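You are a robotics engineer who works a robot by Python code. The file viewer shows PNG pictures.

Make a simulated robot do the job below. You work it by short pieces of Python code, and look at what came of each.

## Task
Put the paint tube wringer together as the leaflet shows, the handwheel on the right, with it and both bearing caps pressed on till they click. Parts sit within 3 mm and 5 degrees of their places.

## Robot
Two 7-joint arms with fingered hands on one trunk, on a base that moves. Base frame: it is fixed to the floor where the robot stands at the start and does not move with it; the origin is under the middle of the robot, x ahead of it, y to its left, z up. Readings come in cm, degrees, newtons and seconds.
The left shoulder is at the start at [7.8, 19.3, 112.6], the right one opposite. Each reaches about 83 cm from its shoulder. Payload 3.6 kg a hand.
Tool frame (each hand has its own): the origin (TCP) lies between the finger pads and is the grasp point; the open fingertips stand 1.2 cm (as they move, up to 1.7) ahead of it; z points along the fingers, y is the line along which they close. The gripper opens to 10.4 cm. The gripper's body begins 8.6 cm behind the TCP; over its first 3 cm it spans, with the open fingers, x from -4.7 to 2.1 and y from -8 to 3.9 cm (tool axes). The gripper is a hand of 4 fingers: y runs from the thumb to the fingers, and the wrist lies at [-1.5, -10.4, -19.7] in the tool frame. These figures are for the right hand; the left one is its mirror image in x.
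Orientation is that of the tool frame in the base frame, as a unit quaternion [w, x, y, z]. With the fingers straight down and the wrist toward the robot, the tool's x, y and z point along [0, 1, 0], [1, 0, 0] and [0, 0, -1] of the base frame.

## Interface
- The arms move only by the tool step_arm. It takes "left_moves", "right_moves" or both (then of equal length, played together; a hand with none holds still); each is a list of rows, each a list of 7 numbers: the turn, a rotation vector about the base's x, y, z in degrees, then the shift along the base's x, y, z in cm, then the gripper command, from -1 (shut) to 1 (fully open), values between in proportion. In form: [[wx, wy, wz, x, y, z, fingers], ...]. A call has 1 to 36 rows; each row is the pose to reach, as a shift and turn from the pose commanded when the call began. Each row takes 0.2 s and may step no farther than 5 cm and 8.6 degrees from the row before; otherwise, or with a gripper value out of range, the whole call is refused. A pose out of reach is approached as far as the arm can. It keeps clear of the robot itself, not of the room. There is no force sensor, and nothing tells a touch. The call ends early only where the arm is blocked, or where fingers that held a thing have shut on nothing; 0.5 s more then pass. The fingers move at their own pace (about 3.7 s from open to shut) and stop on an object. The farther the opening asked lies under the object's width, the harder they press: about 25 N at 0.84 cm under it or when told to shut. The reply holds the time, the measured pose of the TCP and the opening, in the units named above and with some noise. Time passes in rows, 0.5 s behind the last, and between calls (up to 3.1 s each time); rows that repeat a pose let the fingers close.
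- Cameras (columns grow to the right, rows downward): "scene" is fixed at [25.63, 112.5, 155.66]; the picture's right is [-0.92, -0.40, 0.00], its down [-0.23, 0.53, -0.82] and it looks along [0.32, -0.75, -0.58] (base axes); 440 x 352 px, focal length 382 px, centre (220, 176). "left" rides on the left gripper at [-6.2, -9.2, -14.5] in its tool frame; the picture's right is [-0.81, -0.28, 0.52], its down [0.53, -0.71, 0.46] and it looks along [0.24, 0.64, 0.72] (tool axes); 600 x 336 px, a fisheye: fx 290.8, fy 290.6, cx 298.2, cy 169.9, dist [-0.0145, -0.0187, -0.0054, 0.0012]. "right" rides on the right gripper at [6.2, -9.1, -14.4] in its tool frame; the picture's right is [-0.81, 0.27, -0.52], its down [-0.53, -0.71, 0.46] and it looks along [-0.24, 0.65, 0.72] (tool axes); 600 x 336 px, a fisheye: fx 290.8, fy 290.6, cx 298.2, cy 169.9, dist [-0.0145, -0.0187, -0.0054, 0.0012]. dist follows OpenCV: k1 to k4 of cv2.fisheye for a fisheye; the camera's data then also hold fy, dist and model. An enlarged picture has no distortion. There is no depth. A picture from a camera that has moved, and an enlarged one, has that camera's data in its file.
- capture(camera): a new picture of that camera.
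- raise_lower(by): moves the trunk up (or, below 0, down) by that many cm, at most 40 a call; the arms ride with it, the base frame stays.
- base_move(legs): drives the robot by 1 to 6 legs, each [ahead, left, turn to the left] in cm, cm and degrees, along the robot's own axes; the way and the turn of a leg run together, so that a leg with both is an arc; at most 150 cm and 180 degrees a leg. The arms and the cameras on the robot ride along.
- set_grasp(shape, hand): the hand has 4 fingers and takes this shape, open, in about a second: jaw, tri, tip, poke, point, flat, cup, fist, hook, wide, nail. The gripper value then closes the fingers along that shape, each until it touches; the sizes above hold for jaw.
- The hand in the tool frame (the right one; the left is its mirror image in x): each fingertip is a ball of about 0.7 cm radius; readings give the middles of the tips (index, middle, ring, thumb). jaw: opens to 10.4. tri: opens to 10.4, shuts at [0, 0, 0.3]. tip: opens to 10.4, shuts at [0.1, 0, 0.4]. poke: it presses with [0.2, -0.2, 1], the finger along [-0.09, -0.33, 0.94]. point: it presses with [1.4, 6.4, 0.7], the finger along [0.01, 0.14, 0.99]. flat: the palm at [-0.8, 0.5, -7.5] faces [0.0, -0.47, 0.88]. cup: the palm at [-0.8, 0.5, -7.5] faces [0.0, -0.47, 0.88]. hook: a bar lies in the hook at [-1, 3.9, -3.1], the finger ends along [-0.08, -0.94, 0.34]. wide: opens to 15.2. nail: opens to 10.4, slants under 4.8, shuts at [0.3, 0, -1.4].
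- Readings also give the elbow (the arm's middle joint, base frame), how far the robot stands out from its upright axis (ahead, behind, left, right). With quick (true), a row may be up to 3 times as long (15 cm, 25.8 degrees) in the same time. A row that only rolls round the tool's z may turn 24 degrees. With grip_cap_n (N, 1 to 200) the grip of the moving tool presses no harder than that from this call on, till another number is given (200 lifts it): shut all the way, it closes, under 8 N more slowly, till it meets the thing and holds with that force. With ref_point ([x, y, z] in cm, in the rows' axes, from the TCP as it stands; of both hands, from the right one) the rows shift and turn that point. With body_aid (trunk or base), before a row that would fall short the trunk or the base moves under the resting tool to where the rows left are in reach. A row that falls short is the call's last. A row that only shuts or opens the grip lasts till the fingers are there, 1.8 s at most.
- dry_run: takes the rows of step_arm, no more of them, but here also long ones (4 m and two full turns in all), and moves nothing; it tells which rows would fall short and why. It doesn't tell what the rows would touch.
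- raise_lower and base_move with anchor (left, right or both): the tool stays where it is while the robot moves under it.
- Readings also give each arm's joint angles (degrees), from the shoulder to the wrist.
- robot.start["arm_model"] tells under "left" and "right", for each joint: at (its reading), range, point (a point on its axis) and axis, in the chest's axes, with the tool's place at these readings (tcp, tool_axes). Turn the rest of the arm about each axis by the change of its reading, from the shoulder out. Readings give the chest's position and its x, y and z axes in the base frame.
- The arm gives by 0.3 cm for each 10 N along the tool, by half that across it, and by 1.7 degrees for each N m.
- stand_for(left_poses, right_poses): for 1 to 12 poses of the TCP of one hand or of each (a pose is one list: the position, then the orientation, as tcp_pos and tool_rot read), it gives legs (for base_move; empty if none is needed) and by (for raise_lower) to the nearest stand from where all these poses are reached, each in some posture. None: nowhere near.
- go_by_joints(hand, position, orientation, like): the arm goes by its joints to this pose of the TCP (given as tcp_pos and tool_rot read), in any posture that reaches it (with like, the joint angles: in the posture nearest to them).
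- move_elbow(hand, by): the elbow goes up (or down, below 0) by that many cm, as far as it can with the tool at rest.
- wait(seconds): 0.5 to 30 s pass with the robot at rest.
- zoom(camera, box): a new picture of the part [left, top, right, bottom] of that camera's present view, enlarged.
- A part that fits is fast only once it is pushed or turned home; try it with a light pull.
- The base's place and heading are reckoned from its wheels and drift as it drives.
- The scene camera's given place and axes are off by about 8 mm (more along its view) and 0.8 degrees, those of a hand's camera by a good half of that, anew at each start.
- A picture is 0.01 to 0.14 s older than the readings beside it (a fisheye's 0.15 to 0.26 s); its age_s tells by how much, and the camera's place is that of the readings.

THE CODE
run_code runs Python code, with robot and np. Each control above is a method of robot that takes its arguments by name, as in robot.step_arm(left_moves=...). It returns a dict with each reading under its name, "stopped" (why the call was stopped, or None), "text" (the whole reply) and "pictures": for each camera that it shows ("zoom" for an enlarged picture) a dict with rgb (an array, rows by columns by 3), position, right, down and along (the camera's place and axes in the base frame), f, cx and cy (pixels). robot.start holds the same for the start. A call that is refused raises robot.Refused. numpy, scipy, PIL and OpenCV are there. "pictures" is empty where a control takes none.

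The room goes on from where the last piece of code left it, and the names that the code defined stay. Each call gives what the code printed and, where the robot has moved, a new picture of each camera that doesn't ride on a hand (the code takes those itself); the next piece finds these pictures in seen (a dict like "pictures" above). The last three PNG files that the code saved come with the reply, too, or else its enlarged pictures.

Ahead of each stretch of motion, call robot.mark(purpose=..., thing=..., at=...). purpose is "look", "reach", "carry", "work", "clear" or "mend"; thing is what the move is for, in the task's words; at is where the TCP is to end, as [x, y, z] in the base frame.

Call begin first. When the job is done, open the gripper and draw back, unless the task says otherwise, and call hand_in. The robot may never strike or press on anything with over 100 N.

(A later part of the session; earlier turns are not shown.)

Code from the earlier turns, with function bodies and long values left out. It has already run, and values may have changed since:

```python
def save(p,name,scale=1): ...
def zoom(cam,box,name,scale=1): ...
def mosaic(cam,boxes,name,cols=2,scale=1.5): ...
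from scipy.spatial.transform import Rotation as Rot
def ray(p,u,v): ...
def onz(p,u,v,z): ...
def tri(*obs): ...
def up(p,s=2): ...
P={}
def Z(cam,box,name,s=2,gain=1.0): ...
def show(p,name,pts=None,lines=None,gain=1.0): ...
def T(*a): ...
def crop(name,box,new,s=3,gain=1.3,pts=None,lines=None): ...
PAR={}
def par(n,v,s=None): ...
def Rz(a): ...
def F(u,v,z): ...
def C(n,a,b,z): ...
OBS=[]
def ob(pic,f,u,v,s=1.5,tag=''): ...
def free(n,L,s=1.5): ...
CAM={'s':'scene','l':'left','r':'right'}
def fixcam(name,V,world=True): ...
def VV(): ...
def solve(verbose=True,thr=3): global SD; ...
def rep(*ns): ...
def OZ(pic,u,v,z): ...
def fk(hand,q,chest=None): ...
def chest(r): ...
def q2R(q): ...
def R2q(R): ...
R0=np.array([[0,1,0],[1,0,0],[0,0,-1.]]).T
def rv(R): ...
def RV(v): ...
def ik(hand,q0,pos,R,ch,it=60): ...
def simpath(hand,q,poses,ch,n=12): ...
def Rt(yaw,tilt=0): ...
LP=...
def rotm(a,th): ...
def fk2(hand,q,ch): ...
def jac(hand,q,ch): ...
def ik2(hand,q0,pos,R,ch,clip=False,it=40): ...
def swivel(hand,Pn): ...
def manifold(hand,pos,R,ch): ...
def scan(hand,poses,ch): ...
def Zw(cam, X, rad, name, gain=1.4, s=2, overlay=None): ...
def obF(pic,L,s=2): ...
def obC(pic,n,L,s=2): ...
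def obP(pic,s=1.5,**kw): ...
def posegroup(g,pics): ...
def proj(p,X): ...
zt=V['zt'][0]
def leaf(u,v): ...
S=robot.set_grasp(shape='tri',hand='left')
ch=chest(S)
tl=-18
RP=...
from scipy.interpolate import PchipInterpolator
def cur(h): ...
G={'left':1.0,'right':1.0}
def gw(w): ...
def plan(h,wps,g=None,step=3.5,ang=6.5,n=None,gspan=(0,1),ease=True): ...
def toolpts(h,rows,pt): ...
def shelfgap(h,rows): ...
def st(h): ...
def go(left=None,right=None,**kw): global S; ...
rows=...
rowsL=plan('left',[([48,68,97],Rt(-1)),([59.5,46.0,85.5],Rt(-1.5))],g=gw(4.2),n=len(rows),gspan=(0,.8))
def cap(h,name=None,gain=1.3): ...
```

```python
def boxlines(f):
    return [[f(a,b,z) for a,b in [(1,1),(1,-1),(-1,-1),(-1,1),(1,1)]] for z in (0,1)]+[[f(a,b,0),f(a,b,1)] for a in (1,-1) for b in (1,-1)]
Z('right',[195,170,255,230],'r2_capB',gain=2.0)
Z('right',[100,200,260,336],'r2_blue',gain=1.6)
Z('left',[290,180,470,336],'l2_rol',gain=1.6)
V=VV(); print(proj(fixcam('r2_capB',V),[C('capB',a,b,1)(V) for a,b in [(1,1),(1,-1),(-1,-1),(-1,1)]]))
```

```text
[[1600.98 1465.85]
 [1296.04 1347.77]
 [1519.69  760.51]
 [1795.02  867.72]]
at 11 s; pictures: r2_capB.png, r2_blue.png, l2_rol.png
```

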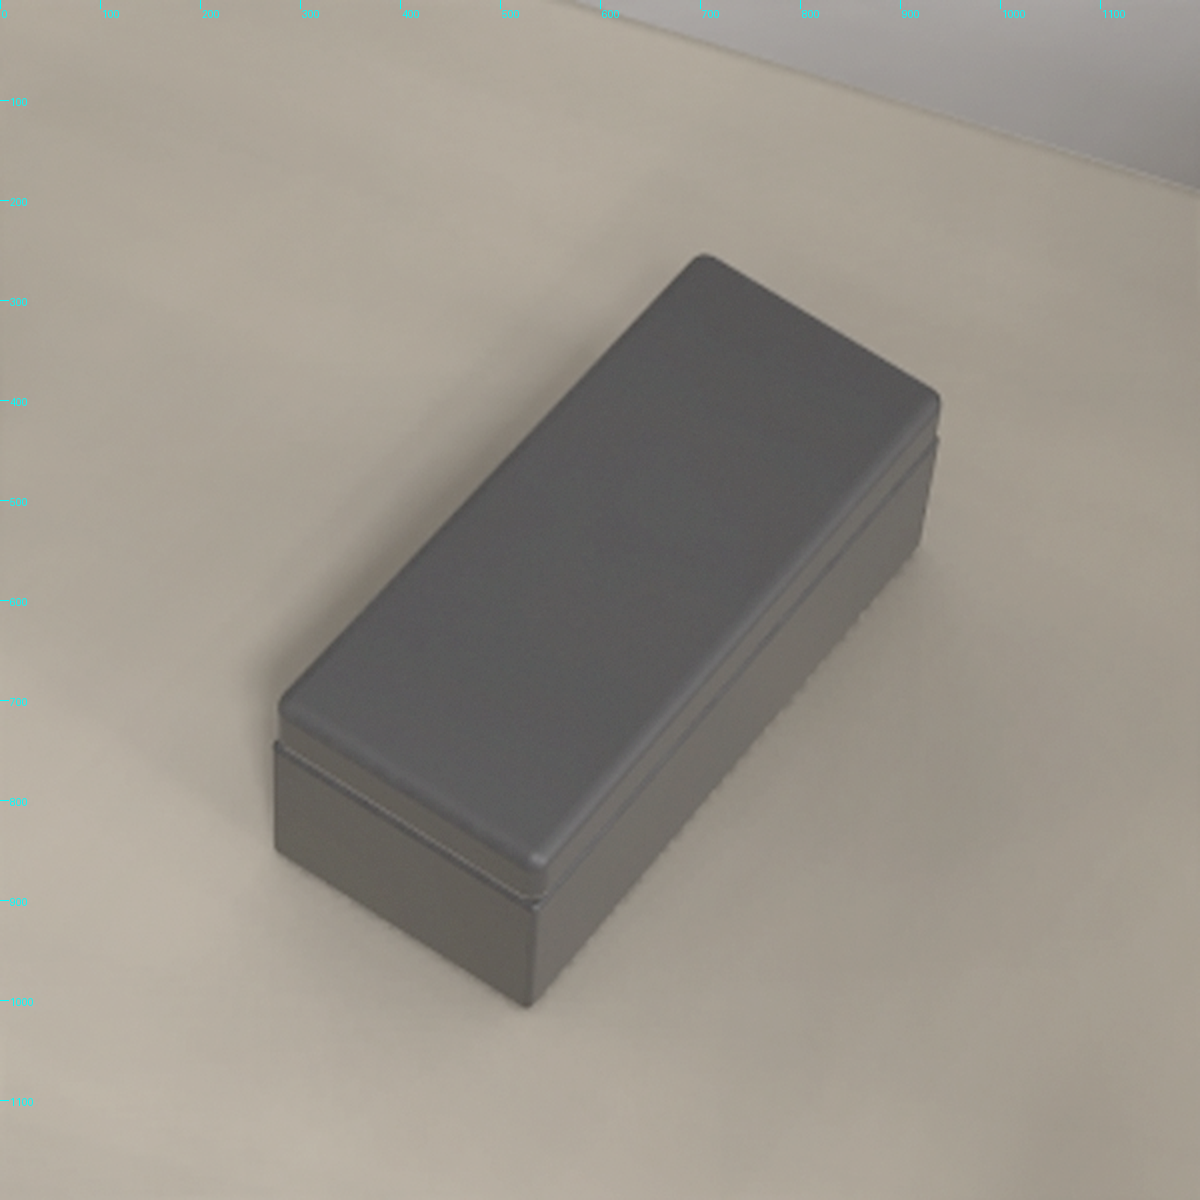

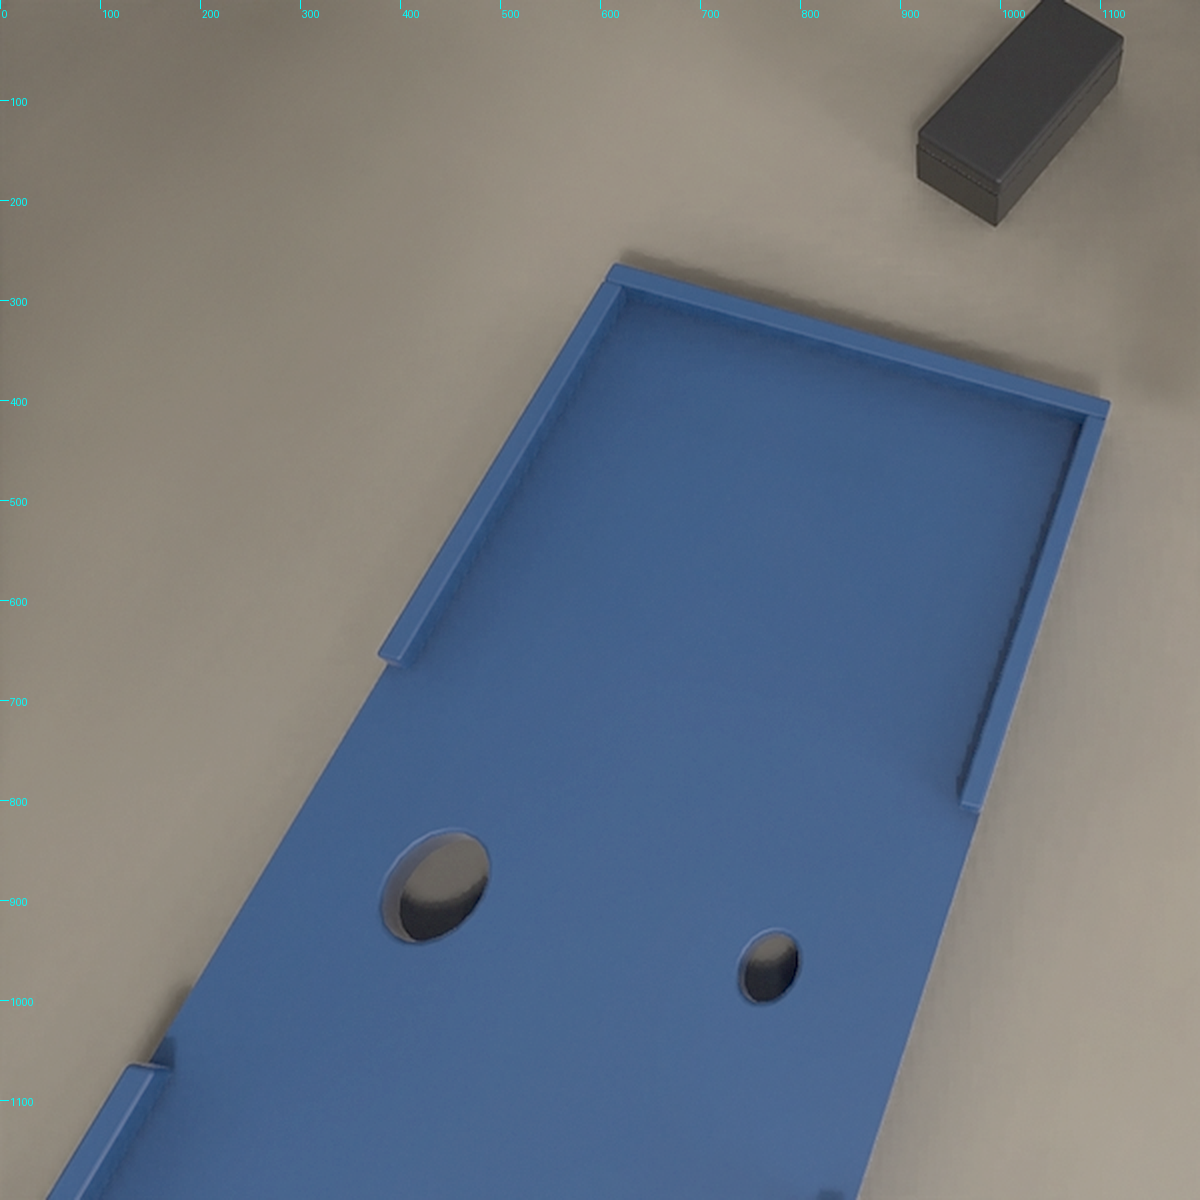

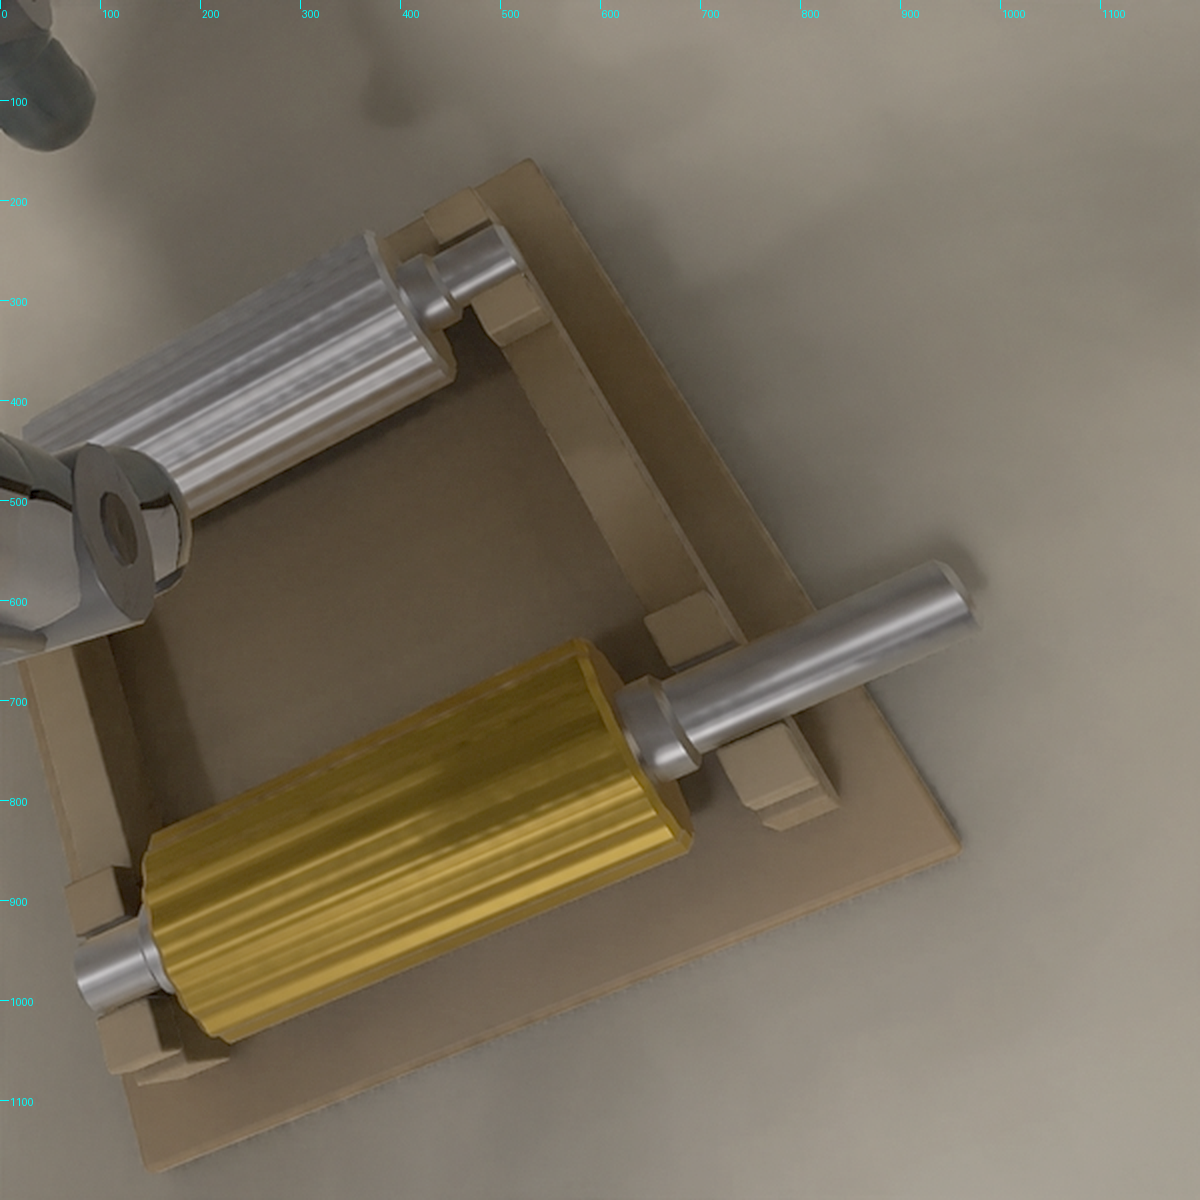

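```python
Z('left',[150,255,245,336],'l2_phone',gain=1.4)
Z('left',[235,150,345,300],'l2_fing',gain=1.8)
Z('right',[250,150,350,300],'r2_fing',gain=1.8);
```

```text
at 11 s; pictures: l2_phone.png, l2_fing.png, r2_fing.png
```

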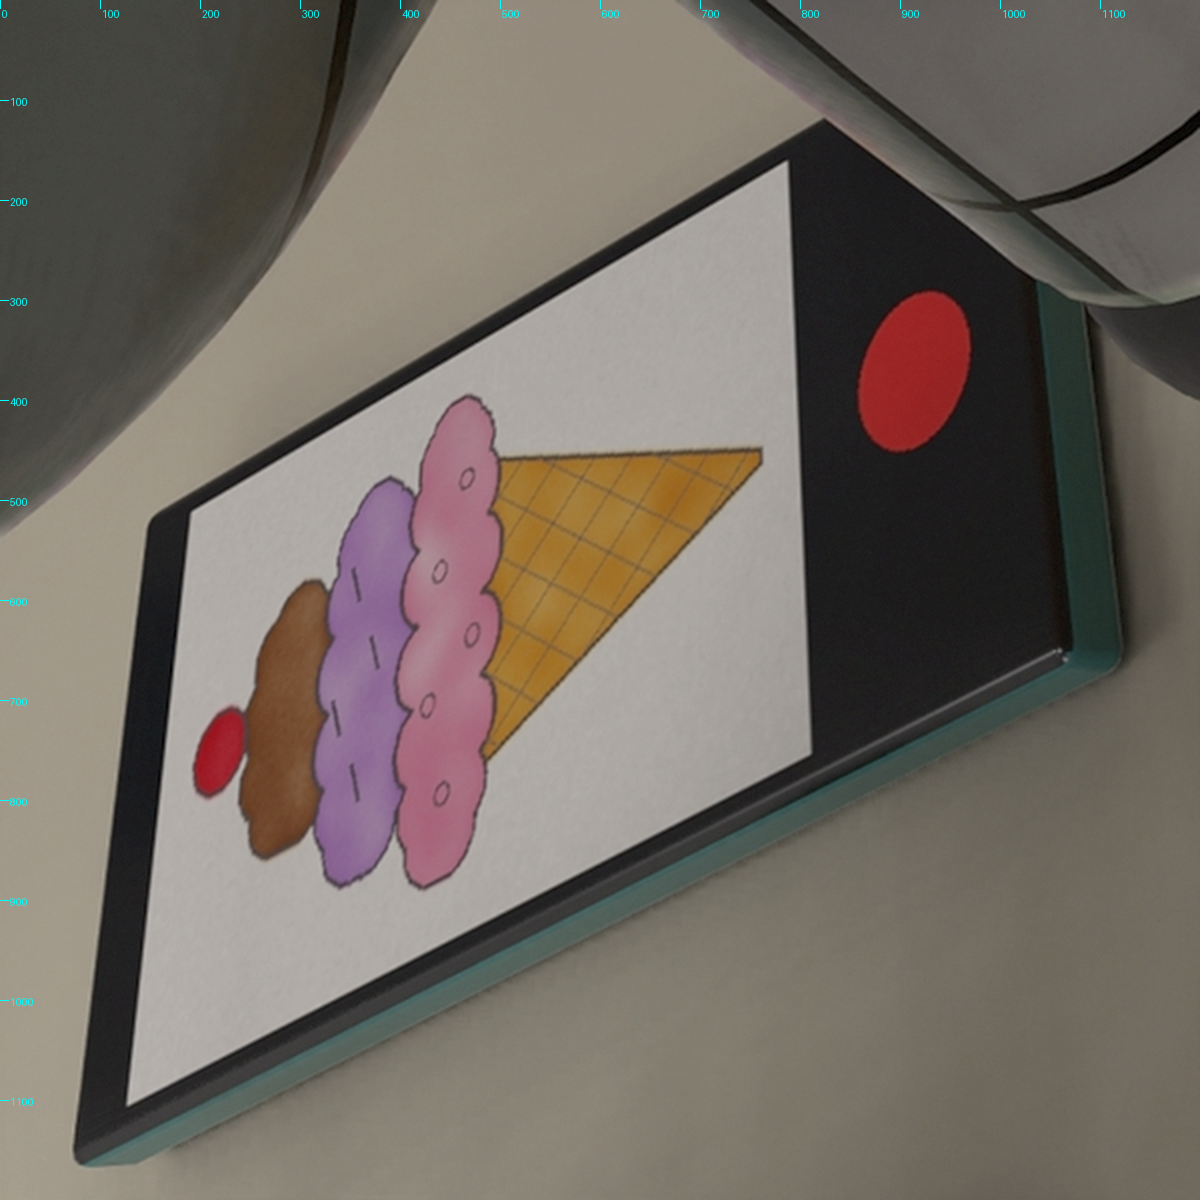

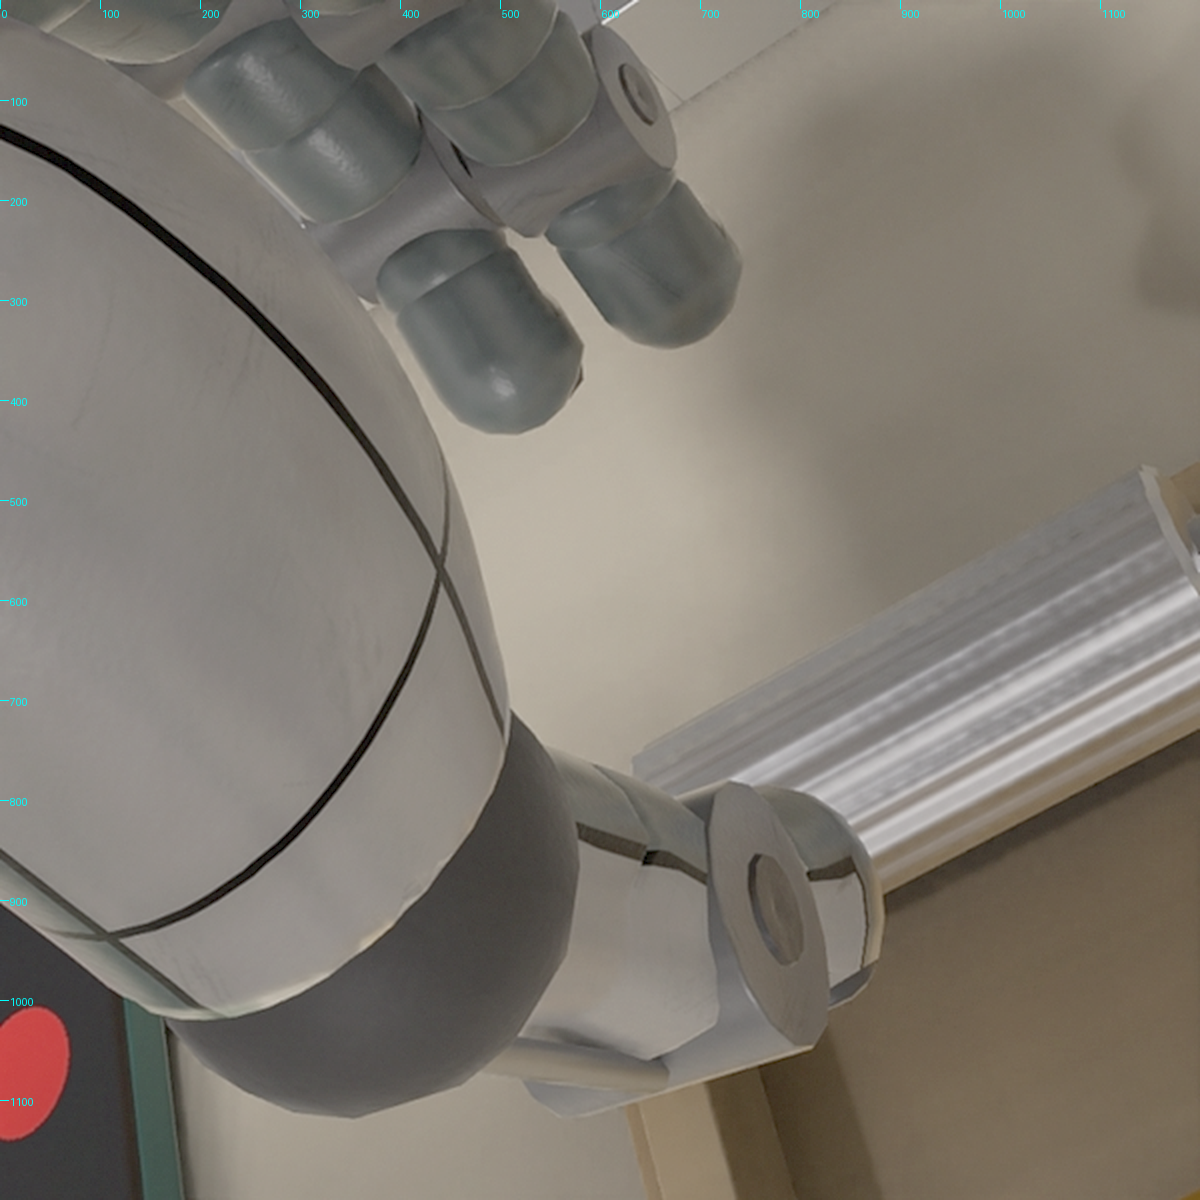

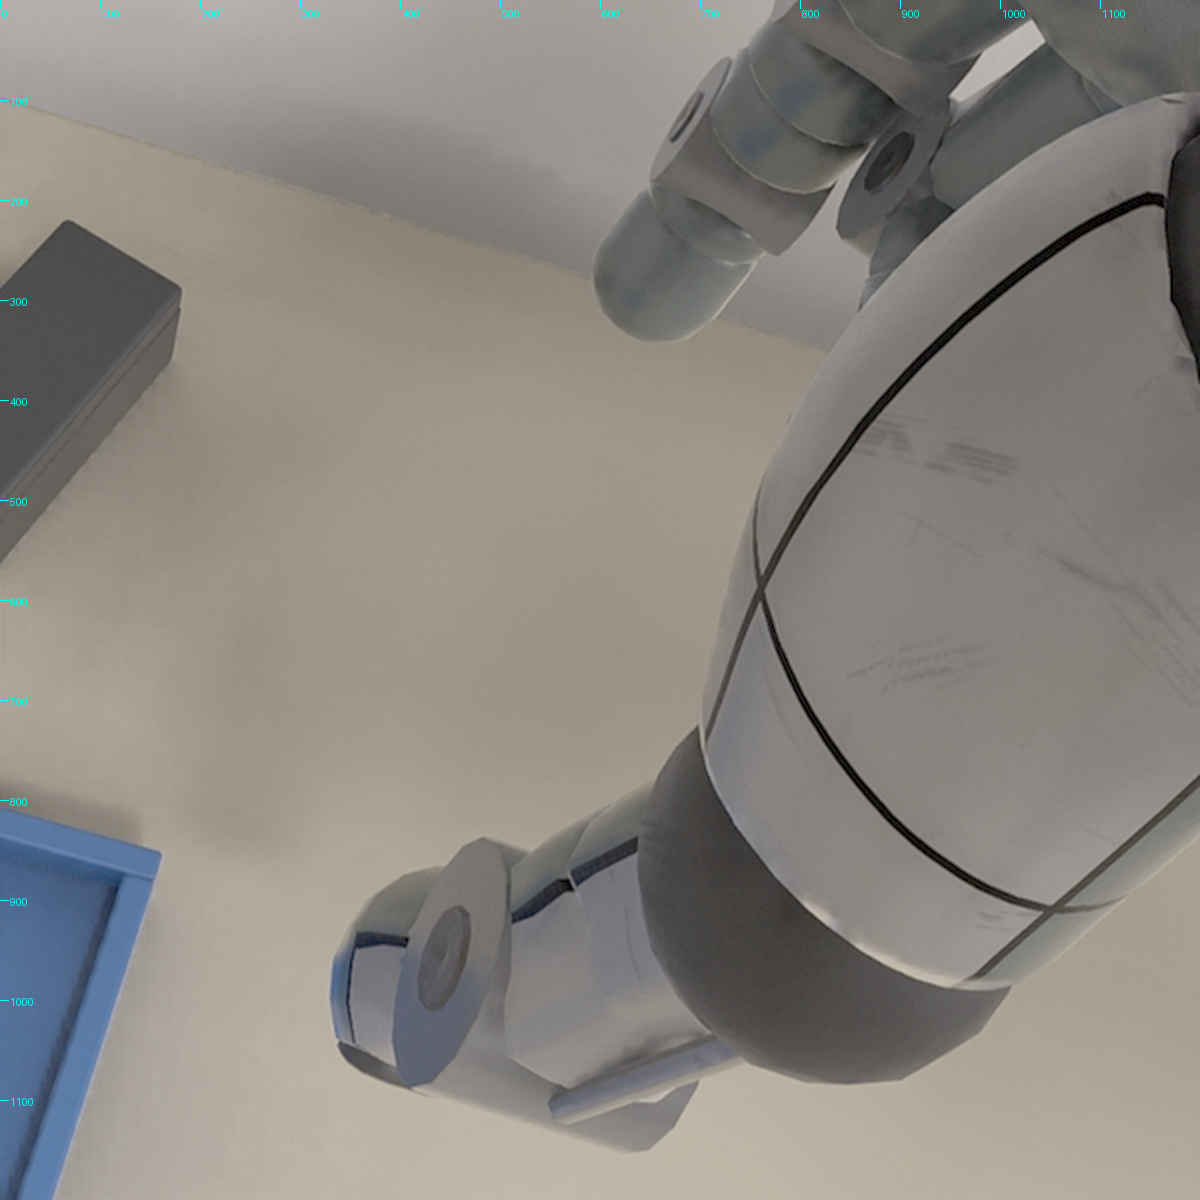

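```python
for k in ['r2_capB','r2_blue','r2_fing','l2_rol']: print(k,{a:b for a,b in P[k].items() if a!='rgb'})
p,R=cur('right'); print(p+R@[6.2,-9.1,-14.4],R@[-.24,.65,.72])
print(proj(fixcam('r2_blue',V),[V['bh1'],V['bh2']]))
print(OZ('r2_blue',436,886,V['bh1'][2]),OZ('r2_blue',770,967,V['bh2'][2]),V['bh1'],V['bh2'])
print([OZ('r2_capB',u,v,zt+1.5) for u,v in [(541,865),(279,703),(703,252),(942,395)]])
print(proj(fixcam('r2_fing',V),[p+R@S['right_fingertips'][0],p+R@S['right_fingertips'][3]]))
print(proj(fixcam('l2_phone',V),[V['cone'],V['reddot'],V['scr_corner']]))
print(proj(fixcam('l2_rol',V),[V['tray1'],V['tray2'],V['tray3']]))
Z('scene',[240,100,314,160],'s2_capB',gain=1.8);
```

```text
r2_capB {'position': array([ 60.47, -15.96,  99.74]), 'right': array([-0.96, -0.16,  0.24]), 'down': array([-0.28,  0.75, -0.6 ]), 'along': array([-0.09, -0.64, -0.76]), 'f': 4476.6, 'cx': 1780.1, 'cy': 106.5, 'age_s': 0.188}
r2_blue {'position': array([ 60.47, -15.96,  99.74]), 'right': array([-0.96, -0.16,  0.24]), 'down': array([-0.28,  0.75, -0.6 ]), 'along': array([-0.09, -0.64, -0.76]), 'f': 1390.6, 'cx': 1384.7, 'cy': -52.9, 'age_s': 0.188}
r2_fing {'position': array([ 60.47, -15.96,  99.74]), 'right': array([-0.96, -0.16,  0.24]), 'down': array([-0.28,  0.75, -0.6 ]), 'along': array([-0.09, -0.64, -0.76]), 'f': 2153.2, 'cx': 585.5, 'cy': 148.9, 'age_s': 0.188}
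l2_rol {'position': array([ 50.18,  40.09, 100.02]), 'right': array([-0.29, -0.8 , -0.52]), 'down': array([-0.7 ,  0.55, -0.46]), 'along': array([ 0.65,  0.23, -0.72]), 'f': 1440.0, 'cx': 46.3, 'cy': 17.1, 'age_s': 0.218}
[ 60.35 -15.94  99.74] [-0.09 -0.65 -0.76]
[[385.21 894.65]
 [727.12 975.31]]
[ 66.66 -16.08  78.65] [ 62.69 -15.98  78.65] [ 67.14 -15.91  78.65] [ 63.13 -15.82  78.65]
[array([ 63.43, -26.36,  79.27]), array([ 64.97, -26.86,  79.27]), array([ 63.82, -30.29,  79.27]), array([ 62.29, -29.79,  79.27])]
[[672.08 282.23]
 [443.7  985.8 ]]
[[759.23 442.56]
 [907.72 359.38]
 [807.34 737.4 ]]
[[ 144.26 1155.95]
 [ 946.83  837.36]
 [ 523.58  154.67]]
at 11 s; pictures: s2_capB.png
```

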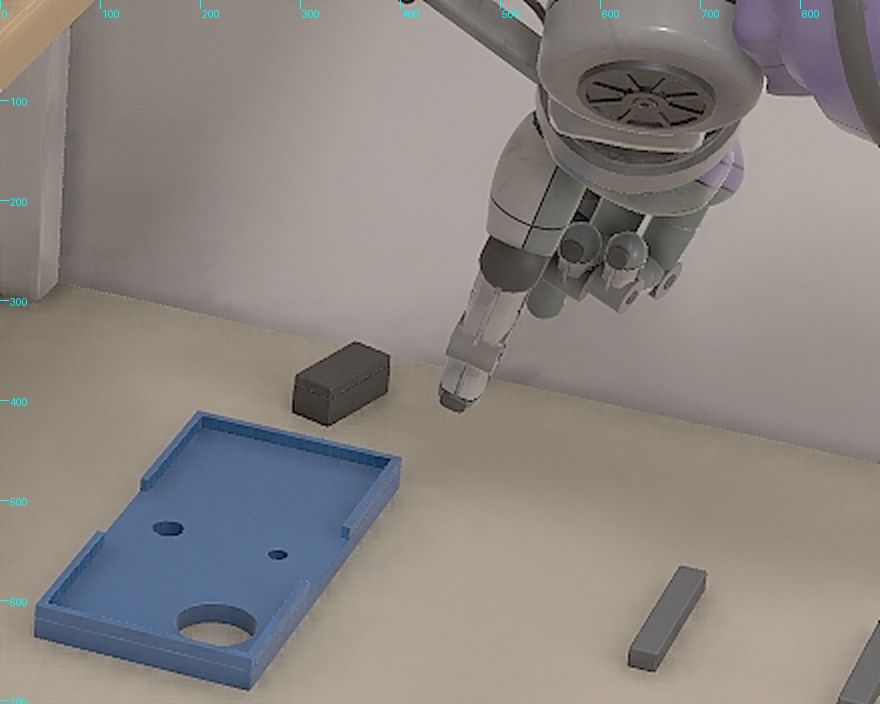

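```python
posegroup('pl2',[k for k in P if k.startswith('l2_')]);posegroup('pr2',[k for k in P if k.startswith('r2_')])
par('capC',[63.6,-28.3,71.6])
obC('r2_capB','capC',[((1,1,1),541,865),((1,-1,1),277,702),((-1,-1,1),703,249),((-1,1,1),944,394),((1,1,0),527,1008),((1,-1,0),274,848),((-1,1,0),920,543)],4)
obC('s2_capB','capC',[((-1,-1,1),356,341),((-1,1,1),389,355),((1,1,1),329,391),((1,-1,1),295,377),((1,-1,0),292,411),((1,1,0),327,426),((-1,1,0),388,389)],1.5)
obP('r2_blue',2,bh1=(436,886),bh2=(770,967))
obP('l2_phone',2.5,cone=(762,455),reddot=(914,371),scr_corner=(812,753))
free('scr2',[('l2_phone',788,160),('l1_frame',227,313),('r_rol',591,199)],2)
free('scr3',[('l2_phone',191,513),('r1_frame',931,165)],2); free('scr4',[('l2_phone',127,1106),('r1_frame',751,298)],2)
obP('l2_rol',4,tray1=(146,1168),tray2=(961,846),tray3=(531,158),greyEndR=(511,250),brassEndR=(961,592),brassEndL=(90,977))
def obtip(pic,h,i,u,v,s=8):
    p,R=cur(h); X=p+R@S[h+'_fingertips'][i]; ob(pic,lambda V:X,u,v,s,'tip')
obtip('r2_fing','right',0,658,277);obtip('l2_fing','left',0,668,275);obtip('l2_fing','left',1,508,358)
solve(); rep('scene','left','right','st0','pl0','pr0','pl1','pr1','pl2','pr2','zt','frame','fd','capA','capB','capC','cd','wheel','greyEndL','greyEndR','brassEndL','brassEndR','mic')
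V=VV(); zt=V['zt'][0]
for o in OBS[-3:]: print(proj(fixcam(o[0],V),o[1](V)),o[2:4])
print('edge',OZ('r2_capB',570,0,zt),OZ('r2_capB',1199,190,zt),OZ('r2_fing',820,352,zt))
```

```text
rms 1.0801906650468793
  big s_cap2 168 352 bh1 [-17.06  -2.07]
  big l_cap2 524 958 bh1 [-6.12 -1.06]
  big s_cap2 278 378 bh2 [-8.76 -0.05]
  big r1_capB 442 431 bh2 [ 0.28 -5.32]
  big s2_capB 329 391 capC(1, 1, 1) [ 4.94 -0.62]
  big r2_blue 770 967 bh2 [29.46  0.22]
  big r2_fing 658 277 tip [46.06  4.31]
scene [-0.42 -0.51 -0.17  0.61  0.12 -0.63] +- [0.15 0.15 0.13 0.04 0.05 0.07]
left [ 0.02  0.21  0.54  0.36  0.3  -0.21] +- [0.07 0.08 0.15 0.09 0.07 0.07]
right [-0.34 -0.05 -1.15  0.38  0.38  0.24] +- [0.1  0.07 0.12 0.08 0.08 0.08]
st0 [-0.13  0.05  0.03] +- [0.07 0.07 0.07]
pl0 [ 0.01 -0.03 -0.07 -0.04  0.04  0.04] +- [0.04 0.04 0.04 0.05 0.06 0.06]
pr0 [-0.01  0.03 -0.03 -0.01  0.02 -0.03] +- [0.04 0.04 0.04 0.05 0.05 0.06]
pl1 [ 0.05 -0.02  0.03 -0.04 -0.1  -0.05] +- [0.04 0.04 0.04 0.05 0.06 0.05]
pr1 [-0.03 -0.01  0.07  0.02 -0.02 -0.1 ] +- [0.04 0.04 0.05 0.05 0.05 0.07]
pl2 [-0.07  0.07  0.02  0.08  0.03 -0.  ] +- [0.05 0.05 0.04 0.07 0.06 0.05]
pr2 [-0.01 -0.03 -0.02 -0.05  0.01  0.15] +- [0.04 0.04 0.04 0.07 0.06 0.12]
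zt [78.09] +- [0.15]
frame [50.59 65.29 -1.9 ] +- [0.1  0.07 0.08]
fd [1.49 0.42 3.7  4.67 0.75 3.16 7.54] +- [0.01 0.   0.01 0.01 0.04 0.04 0.04]
capA [50.02 22.95 34.47] +- [0.08 0.05 0.27]
capB [ 57.2  -25.88  82.84] +- [0.09 0.1  0.5 ]
capC [ 63.95 -27.99  71.47] +- [0.1  0.09 0.3 ]
cd [1.81 0.81 1.5 ] +- [0.01 0.01 0.02]
wheel [45.73 47.74 80.86] +- [0.1  0.07 0.16]
greyEndL [59.57 50.68 80.25] +- [0.11 0.07 0.15]
greyEndR [59.28 41.43 80.17] +- [0.11 0.06 0.16]
brassEndL [53.62 50.87 80.24] +- [0.1  0.06 0.15]
brassEndR [53.25 39.32 80.16] +- [0.1  0.06 0.16]
mic [44.8  25.57 83.83] +- [0.08 0.06 0.15]
[[704.06 281.31]] (658, 277)
[[666.04 278.18]] (668, 275)
[[515.88 356.52]] (508, 358)
edge [ 65.7  -32.55  78.09] [ 61.65 -32.46  78.09] [ 54.55 -32.18  78.09]
at 11 s; pictures: none, as the robot has not moved
```

```python
par('foc',np.zeros(3),[.01,.01,.01])
def fixcam(name,V,world=True):
    p=P[name]; e=V[CAM[name[0]]]
    R=np.stack([p['right'],p['down'],p['along']],1); pos=p['position']+R@e[:3]; R=R@Rot.from_rotvec(np.radians(e[3:])).as_matrix()
    if p.get('pose') and world:
        e=V[p['pose']]; pos=pos+e[:3]; R=Rot.from_rotvec(np.radians(e[3:])).as_matrix()@R
    if p.get('st') and world:
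        s=V[p['st']]; c=np.array([52,60,0.]); pos=Rz(s[2])@(pos-c)+c+np.array([s[0],s[1],0]); R=Rz(s[2])@R
    q=dict(p); q.update(position=pos,right=R[:,0],down=R[:,1],along=R[:,2],f=p['f']*(1+V['foc']['slr'.index(name[0])])); return q
P['r2_fing']['pose']=None;P['l2_fing']['pose']=None
GR=['pl0','pr0','pl1','pr1','pl2','pr2']
def trial(fs,ps,rs):
    PAR['foc'][2][:]=fs
    for g in GR: PAR[g][2][:]=[ps]*3+[rs]*3
    solve(); V=VV()
    print('prior cost',sum((((v[0]-v[1])/v[2])**2).sum() for v in PAR.values()))
    rep('foc','scene','left','right','st0',*GR,'zt','frame','fd','capC')
trial(.01,.04,.06); print(); trial(1e-5,.25,.2)
```

```text
rms 1.0286350312071406
  big s_cap2 168 352 bh1 [-16.29  -1.82]
  big l_cap2 524 958 bh1 [-5.36 -1.24]
  big s_cap2 278 378 bh2 [-9.01 -0.05]
  big r1_capB 442 431 bh2 [ 0.12 -5.5 ]
  big s2_capB 329 391 capC(1, 1, 1) [ 4.99 -0.66]
  big r2_blue 770 967 bh2 [26.27  0.25]
  big r2_fing 658 277 tip [47.   3.7]
prior cost 67.88110650140611
foc [-0.  0. -0.] +- [0. 0. 0.]
scene [-0.32 -0.45 -0.15  0.63  0.05 -0.67] +- [0.17 0.16 0.29 0.04 0.06 0.07]
left [-0.03  0.27  0.49  0.33  0.29 -0.28] +- [0.06 0.06 0.19 0.09 0.07 0.07]
right [-0.36 -0.06 -1.15  0.44  0.36  0.18] +- [0.1  0.07 0.16 0.08 0.08 0.08]
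st0 [-0.1   0.03  0.03] +- [0.08 0.07 0.07]
pl0 [ 0.01 -0.03 -0.05 -0.04  0.04  0.04] +- [0.04 0.04 0.04 0.05 0.06 0.06]
pr0 [-0.01  0.03 -0.03 -0.01  0.01 -0.03] +- [0.04 0.04 0.04 0.05 0.05 0.06]
pl1 [ 0.04 -0.03  0.03 -0.04 -0.09 -0.05] +- [0.04 0.04 0.04 0.05 0.06 0.05]
pr1 [-0.03 -0.    0.06  0.03 -0.01 -0.09] +- [0.04 0.04 0.04 0.05 0.05 0.06]
pl2 [-0.03  0.08  0.03  0.08  0.01  0.  ] +- [0.04 0.06 0.04 0.07 0.06 0.05]
pr2 [ 0.02 -0.03 -0.03 -0.04 -0.01  0.29] +- [0.04 0.04 0.04 0.06 0.06 0.23]
zt [78.1] +- [0.19]
frame [50.55 65.36 -1.82] +- [0.12 0.06 0.08]
fd [1.49 0.42 3.7  4.67 0.75 3.16 7.54] +- [0.01 0.   0.01 0.01 0.04 0.04 0.05]
capC [ 64.07 -27.99  71.68] +- [0.1  0.12 0.36]

rms 0.5509388538986207
  big s2_capB 329 391 capC(1, 1, 1) [ 5.25 -0.53]
prior cost 192.10015075285028
foc [-0. -0.  0.] +- [0. 0. 0.]
scene [-0.04 -0.74 -0.22  0.57 -0.06 -0.69] +- [0.31 0.2  0.3  0.05 0.13 0.11]
left [ 0.05  0.23  0.29  0.26  0.17 -0.28] +- [0.07 0.08 0.26 0.15 0.15 0.16]
right [ 0.1   0.03 -1.06  0.57  0.22  0.02] +- [0.09 0.09 0.27 0.16 0.15 0.17]
st0 [-0.08  0.02 -0.09] +- [0.25 0.24 0.18]
pl0 [ 0.08 -0.19 -0.12 -0.08 -0.02  0.13] +- [0.2  0.2  0.14 0.13 0.14 0.17]
pr0 [-0.1   0.2  -0.07  0.02 -0.02 -0.11] +- [0.2  0.21 0.15 0.13 0.14 0.17]
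pl1 [ 0.1  -0.14  0.07 -0.05 -0.07 -0.09] +- [0.18 0.19 0.15 0.13 0.14 0.14]
pr1 [-0.25  0.22  0.1   0.05 -0.02 -0.28] +- [0.19 0.17 0.15 0.13 0.14 0.18]
pl2 [ 0.03  0.05  0.02 -0.03 -0.02 -0.11] +- [0.15 0.17 0.16 0.16 0.18 0.14]
pr2 [ 0.09 -0.09 -0.07 -0.23 -0.01  2.59] +- [0.23 0.22 0.17 0.22 0.19 0.33]
zt [78.17] +- [0.3]
frame [50.48 65.18 -1.76] +- [0.21 0.17 0.17]
fd [1.49 0.42 3.7  4.68 0.81 3.22 7.6 ] +- [0.01 0.01 0.01 0.02 0.05 0.05 0.05]
capC [ 64.2  -28.04  74.07] +- [0.25 0.3  0.4 ]
at 11 s; pictures: none, as the robot has not moved
```

```python
Z('scene',[240,100,314,160],'s2b_capB',gain=1.8);Z('right',[195,170,255,230],'r2b_capB',gain=2.0)
print(P['s2b_capB']['age_s'],P['r2b_capB']['age_s'],P['r2b_capB']['position'])
```

```text
0.02 0.188 [ 60.47 -15.96  99.74]
at 11 s; pictures: s2b_capB.png, r2b_capB.png
```

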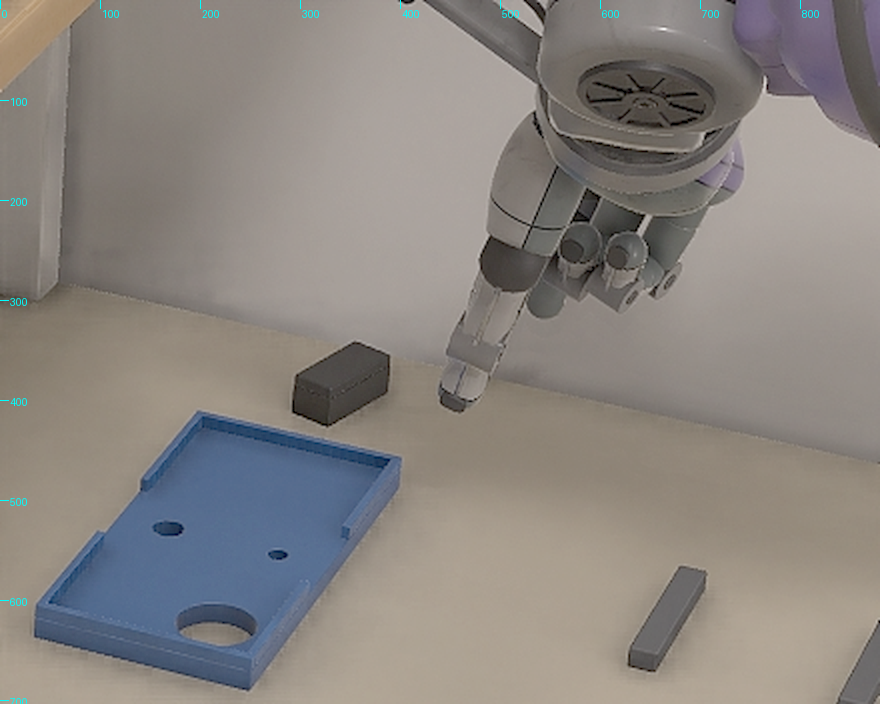

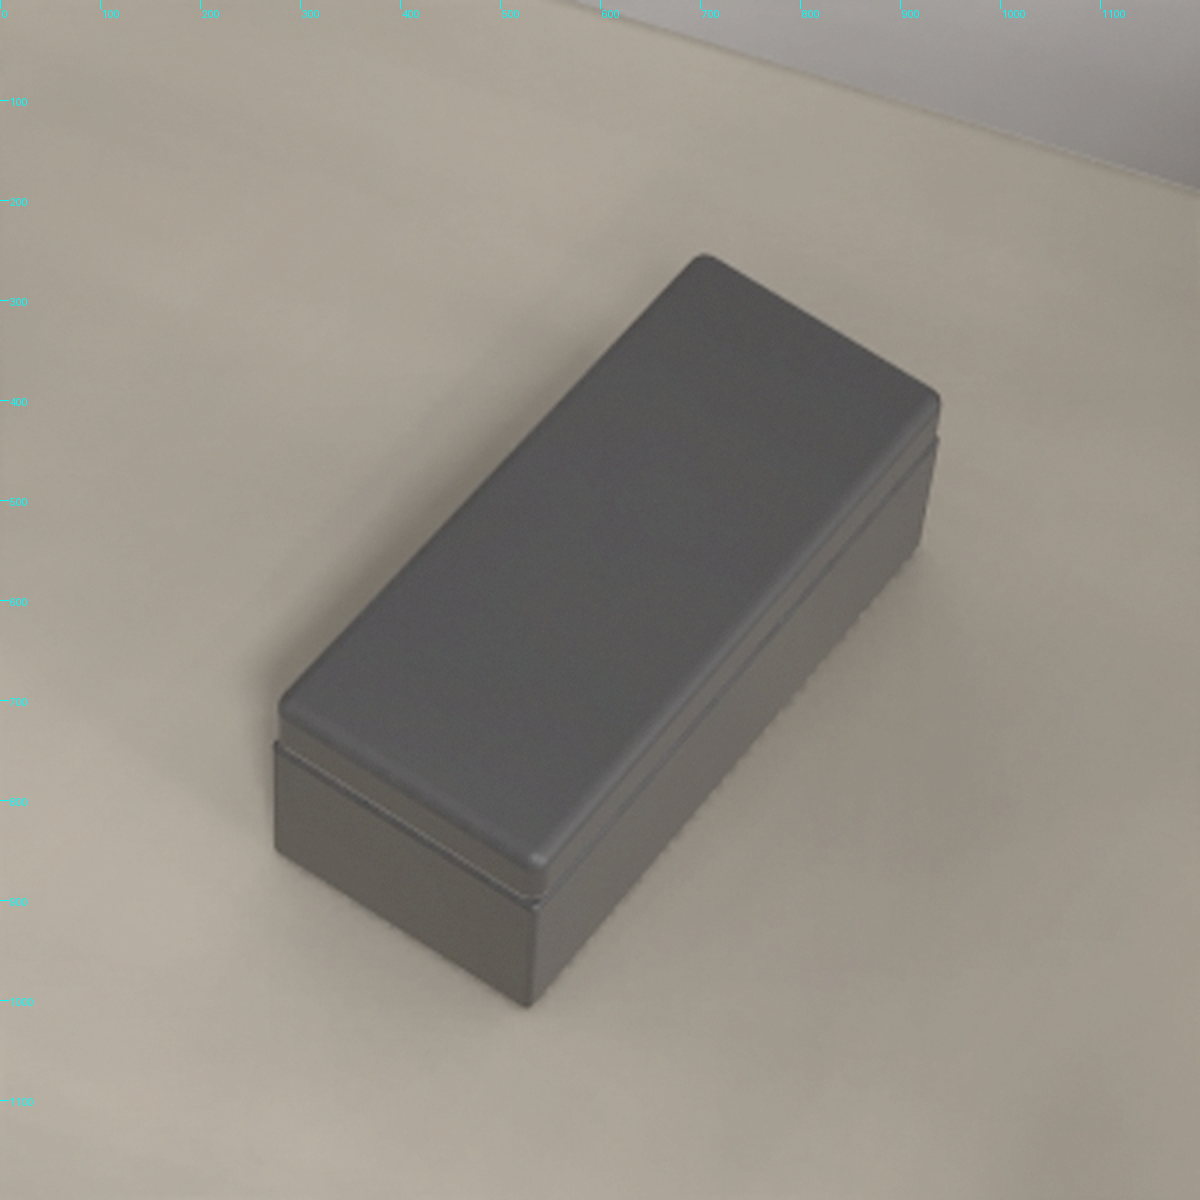

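```python
OBS[:]=[o for o in OBS if o[0]!='r2_capB']
par('capC0',[63.6,-28.3,71.6])
obC('r2_capB','capC0',[((1,1,1),541,865),((1,-1,1),277,702),((-1,-1,1),703,249),((-1,1,1),944,394),((1,1,0),527,1008),((1,-1,0),274,848),((-1,1,0),920,543)],4)
PAR['left'][2][:]=PAR['right'][2][:]=[.3,.3,.7,.4,.4,.4]
trial(1e-5,.08,.08); rep('capC0','greyEndL','greyEndR','brassEndL','brassEndR','wheel','capA')
V=VV(); zt=V['zt'][0]
def circ(c,a,r,n=40):
    a=np.array(a)/np.linalg.norm(a); e1=np.cross(a,[.3,.2,.9]); e1/=np.linalg.norm(e1); e2=np.cross(a,e1); t=np.linspace(0,2*np.pi,n)
    return c+r*(np.outer(np.cos(t),e1)+np.outer(np.sin(t),e2))
def rollerlines(c,a,brass=False):
    return [circ(c+a*v,a,r) for v,r in [(4.65,.4),(3.55,.5),(3.0,1.12),(-3.0,1.12),(-3.55,.5),(-6.95 if brass else -4.65,.4)]]
def unit(v): return np.array(v)/np.linalg.norm(v)
ag=unit(V['greyEndL']-V['greyEndR']); cg=(V['greyEndL']+V['greyEndR'])/2; ab=unit(V['brassEndL']-V['brassEndR']); cb=V['brassEndL']-4.65*ab
print(cg,ag,cb,ab)
for k in ['l2_rol','r1_rol','s_rol']: show(fixcam(k,V),'o_'+k,lines=rollerlines(cg,ag)+rollerlines(cb,ab,True),gain=1.5)
```

```text
rms 0.4797396530975097
prior cost 18.490283289878544
foc [-0. -0.  0.] +- [0. 0. 0.]
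scene [ 0.09 -0.74 -0.58  0.62 -0.17 -0.8 ] +- [0.19 0.14 0.15 0.05 0.07 0.08]
left [ 0.03  0.21  0.21  0.3   0.2  -0.4 ] +- [0.06 0.06 0.18 0.1  0.08 0.08]
right [ 0.03  0.01 -1.4   0.5   0.31  0.11] +- [0.08 0.07 0.15 0.09 0.09 0.09]
st0 [-0.08 -0.1   0.12] +- [0.1  0.1  0.08]
pl0 [ 0.   -0.05 -0.04 -0.02  0.03  0.02] +- [0.07 0.07 0.06 0.06 0.07 0.07]
pr0 [-0.    0.04 -0.07 -0.    0.01 -0.01] +- [0.07 0.07 0.07 0.06 0.07 0.07]
pl1 [-0.01 -0.03  0.08 -0.01 -0.04 -0.01] +- [0.07 0.07 0.07 0.06 0.07 0.06]
pr1 [-0.06  0.03  0.05  0.02  0.    0.02] +- [0.07 0.07 0.06 0.06 0.07 0.07]
pl2 [ 0.09  0.03  0.01  0.   -0.03 -0.02] +- [0.07 0.07 0.06 0.07 0.08 0.07]
pr2 [-0.01 -0.02 -0.03 -0.01  0.    0.  ] +- [0.08 0.08 0.07 0.08 0.08 0.08]
zt [78.16] +- [0.19]
frame [50.47 65.21 -1.59] +- [0.13 0.08 0.1 ]
fd [1.49 0.43 3.71 4.69 0.79 3.2  7.6 ] +- [0.01 0.   0.01 0.01 0.05 0.05 0.05]
capC [ 64.57 -28.45  71.09] +- [0.11 0.18 0.83]
capC0 [ 63.62 -27.94  71.51] +- [0.11 0.15 0.3 ]
greyEndL [59.56 50.59 80.37] +- [0.13 0.08 0.19]
greyEndR [59.32 41.3  80.28] +- [0.13 0.08 0.19]
brassEndL [53.58 50.75 80.36] +- [0.12 0.07 0.18]
brassEndR [53.26 39.15 80.29] +- [0.12 0.07 0.19]
wheel [45.69 47.57 80.97] +- [0.11 0.08 0.19]
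capA [50.13 22.69 34.71] +- [0.1  0.08 0.28]
[59.44 45.94 80.32] [0.03 1.   0.01] [53.45 46.11 80.34] [0.03 1.   0.01]
at 11 s; pictures: o_l2_rol.png, o_r1_rol.png, o_s_rol.png
```

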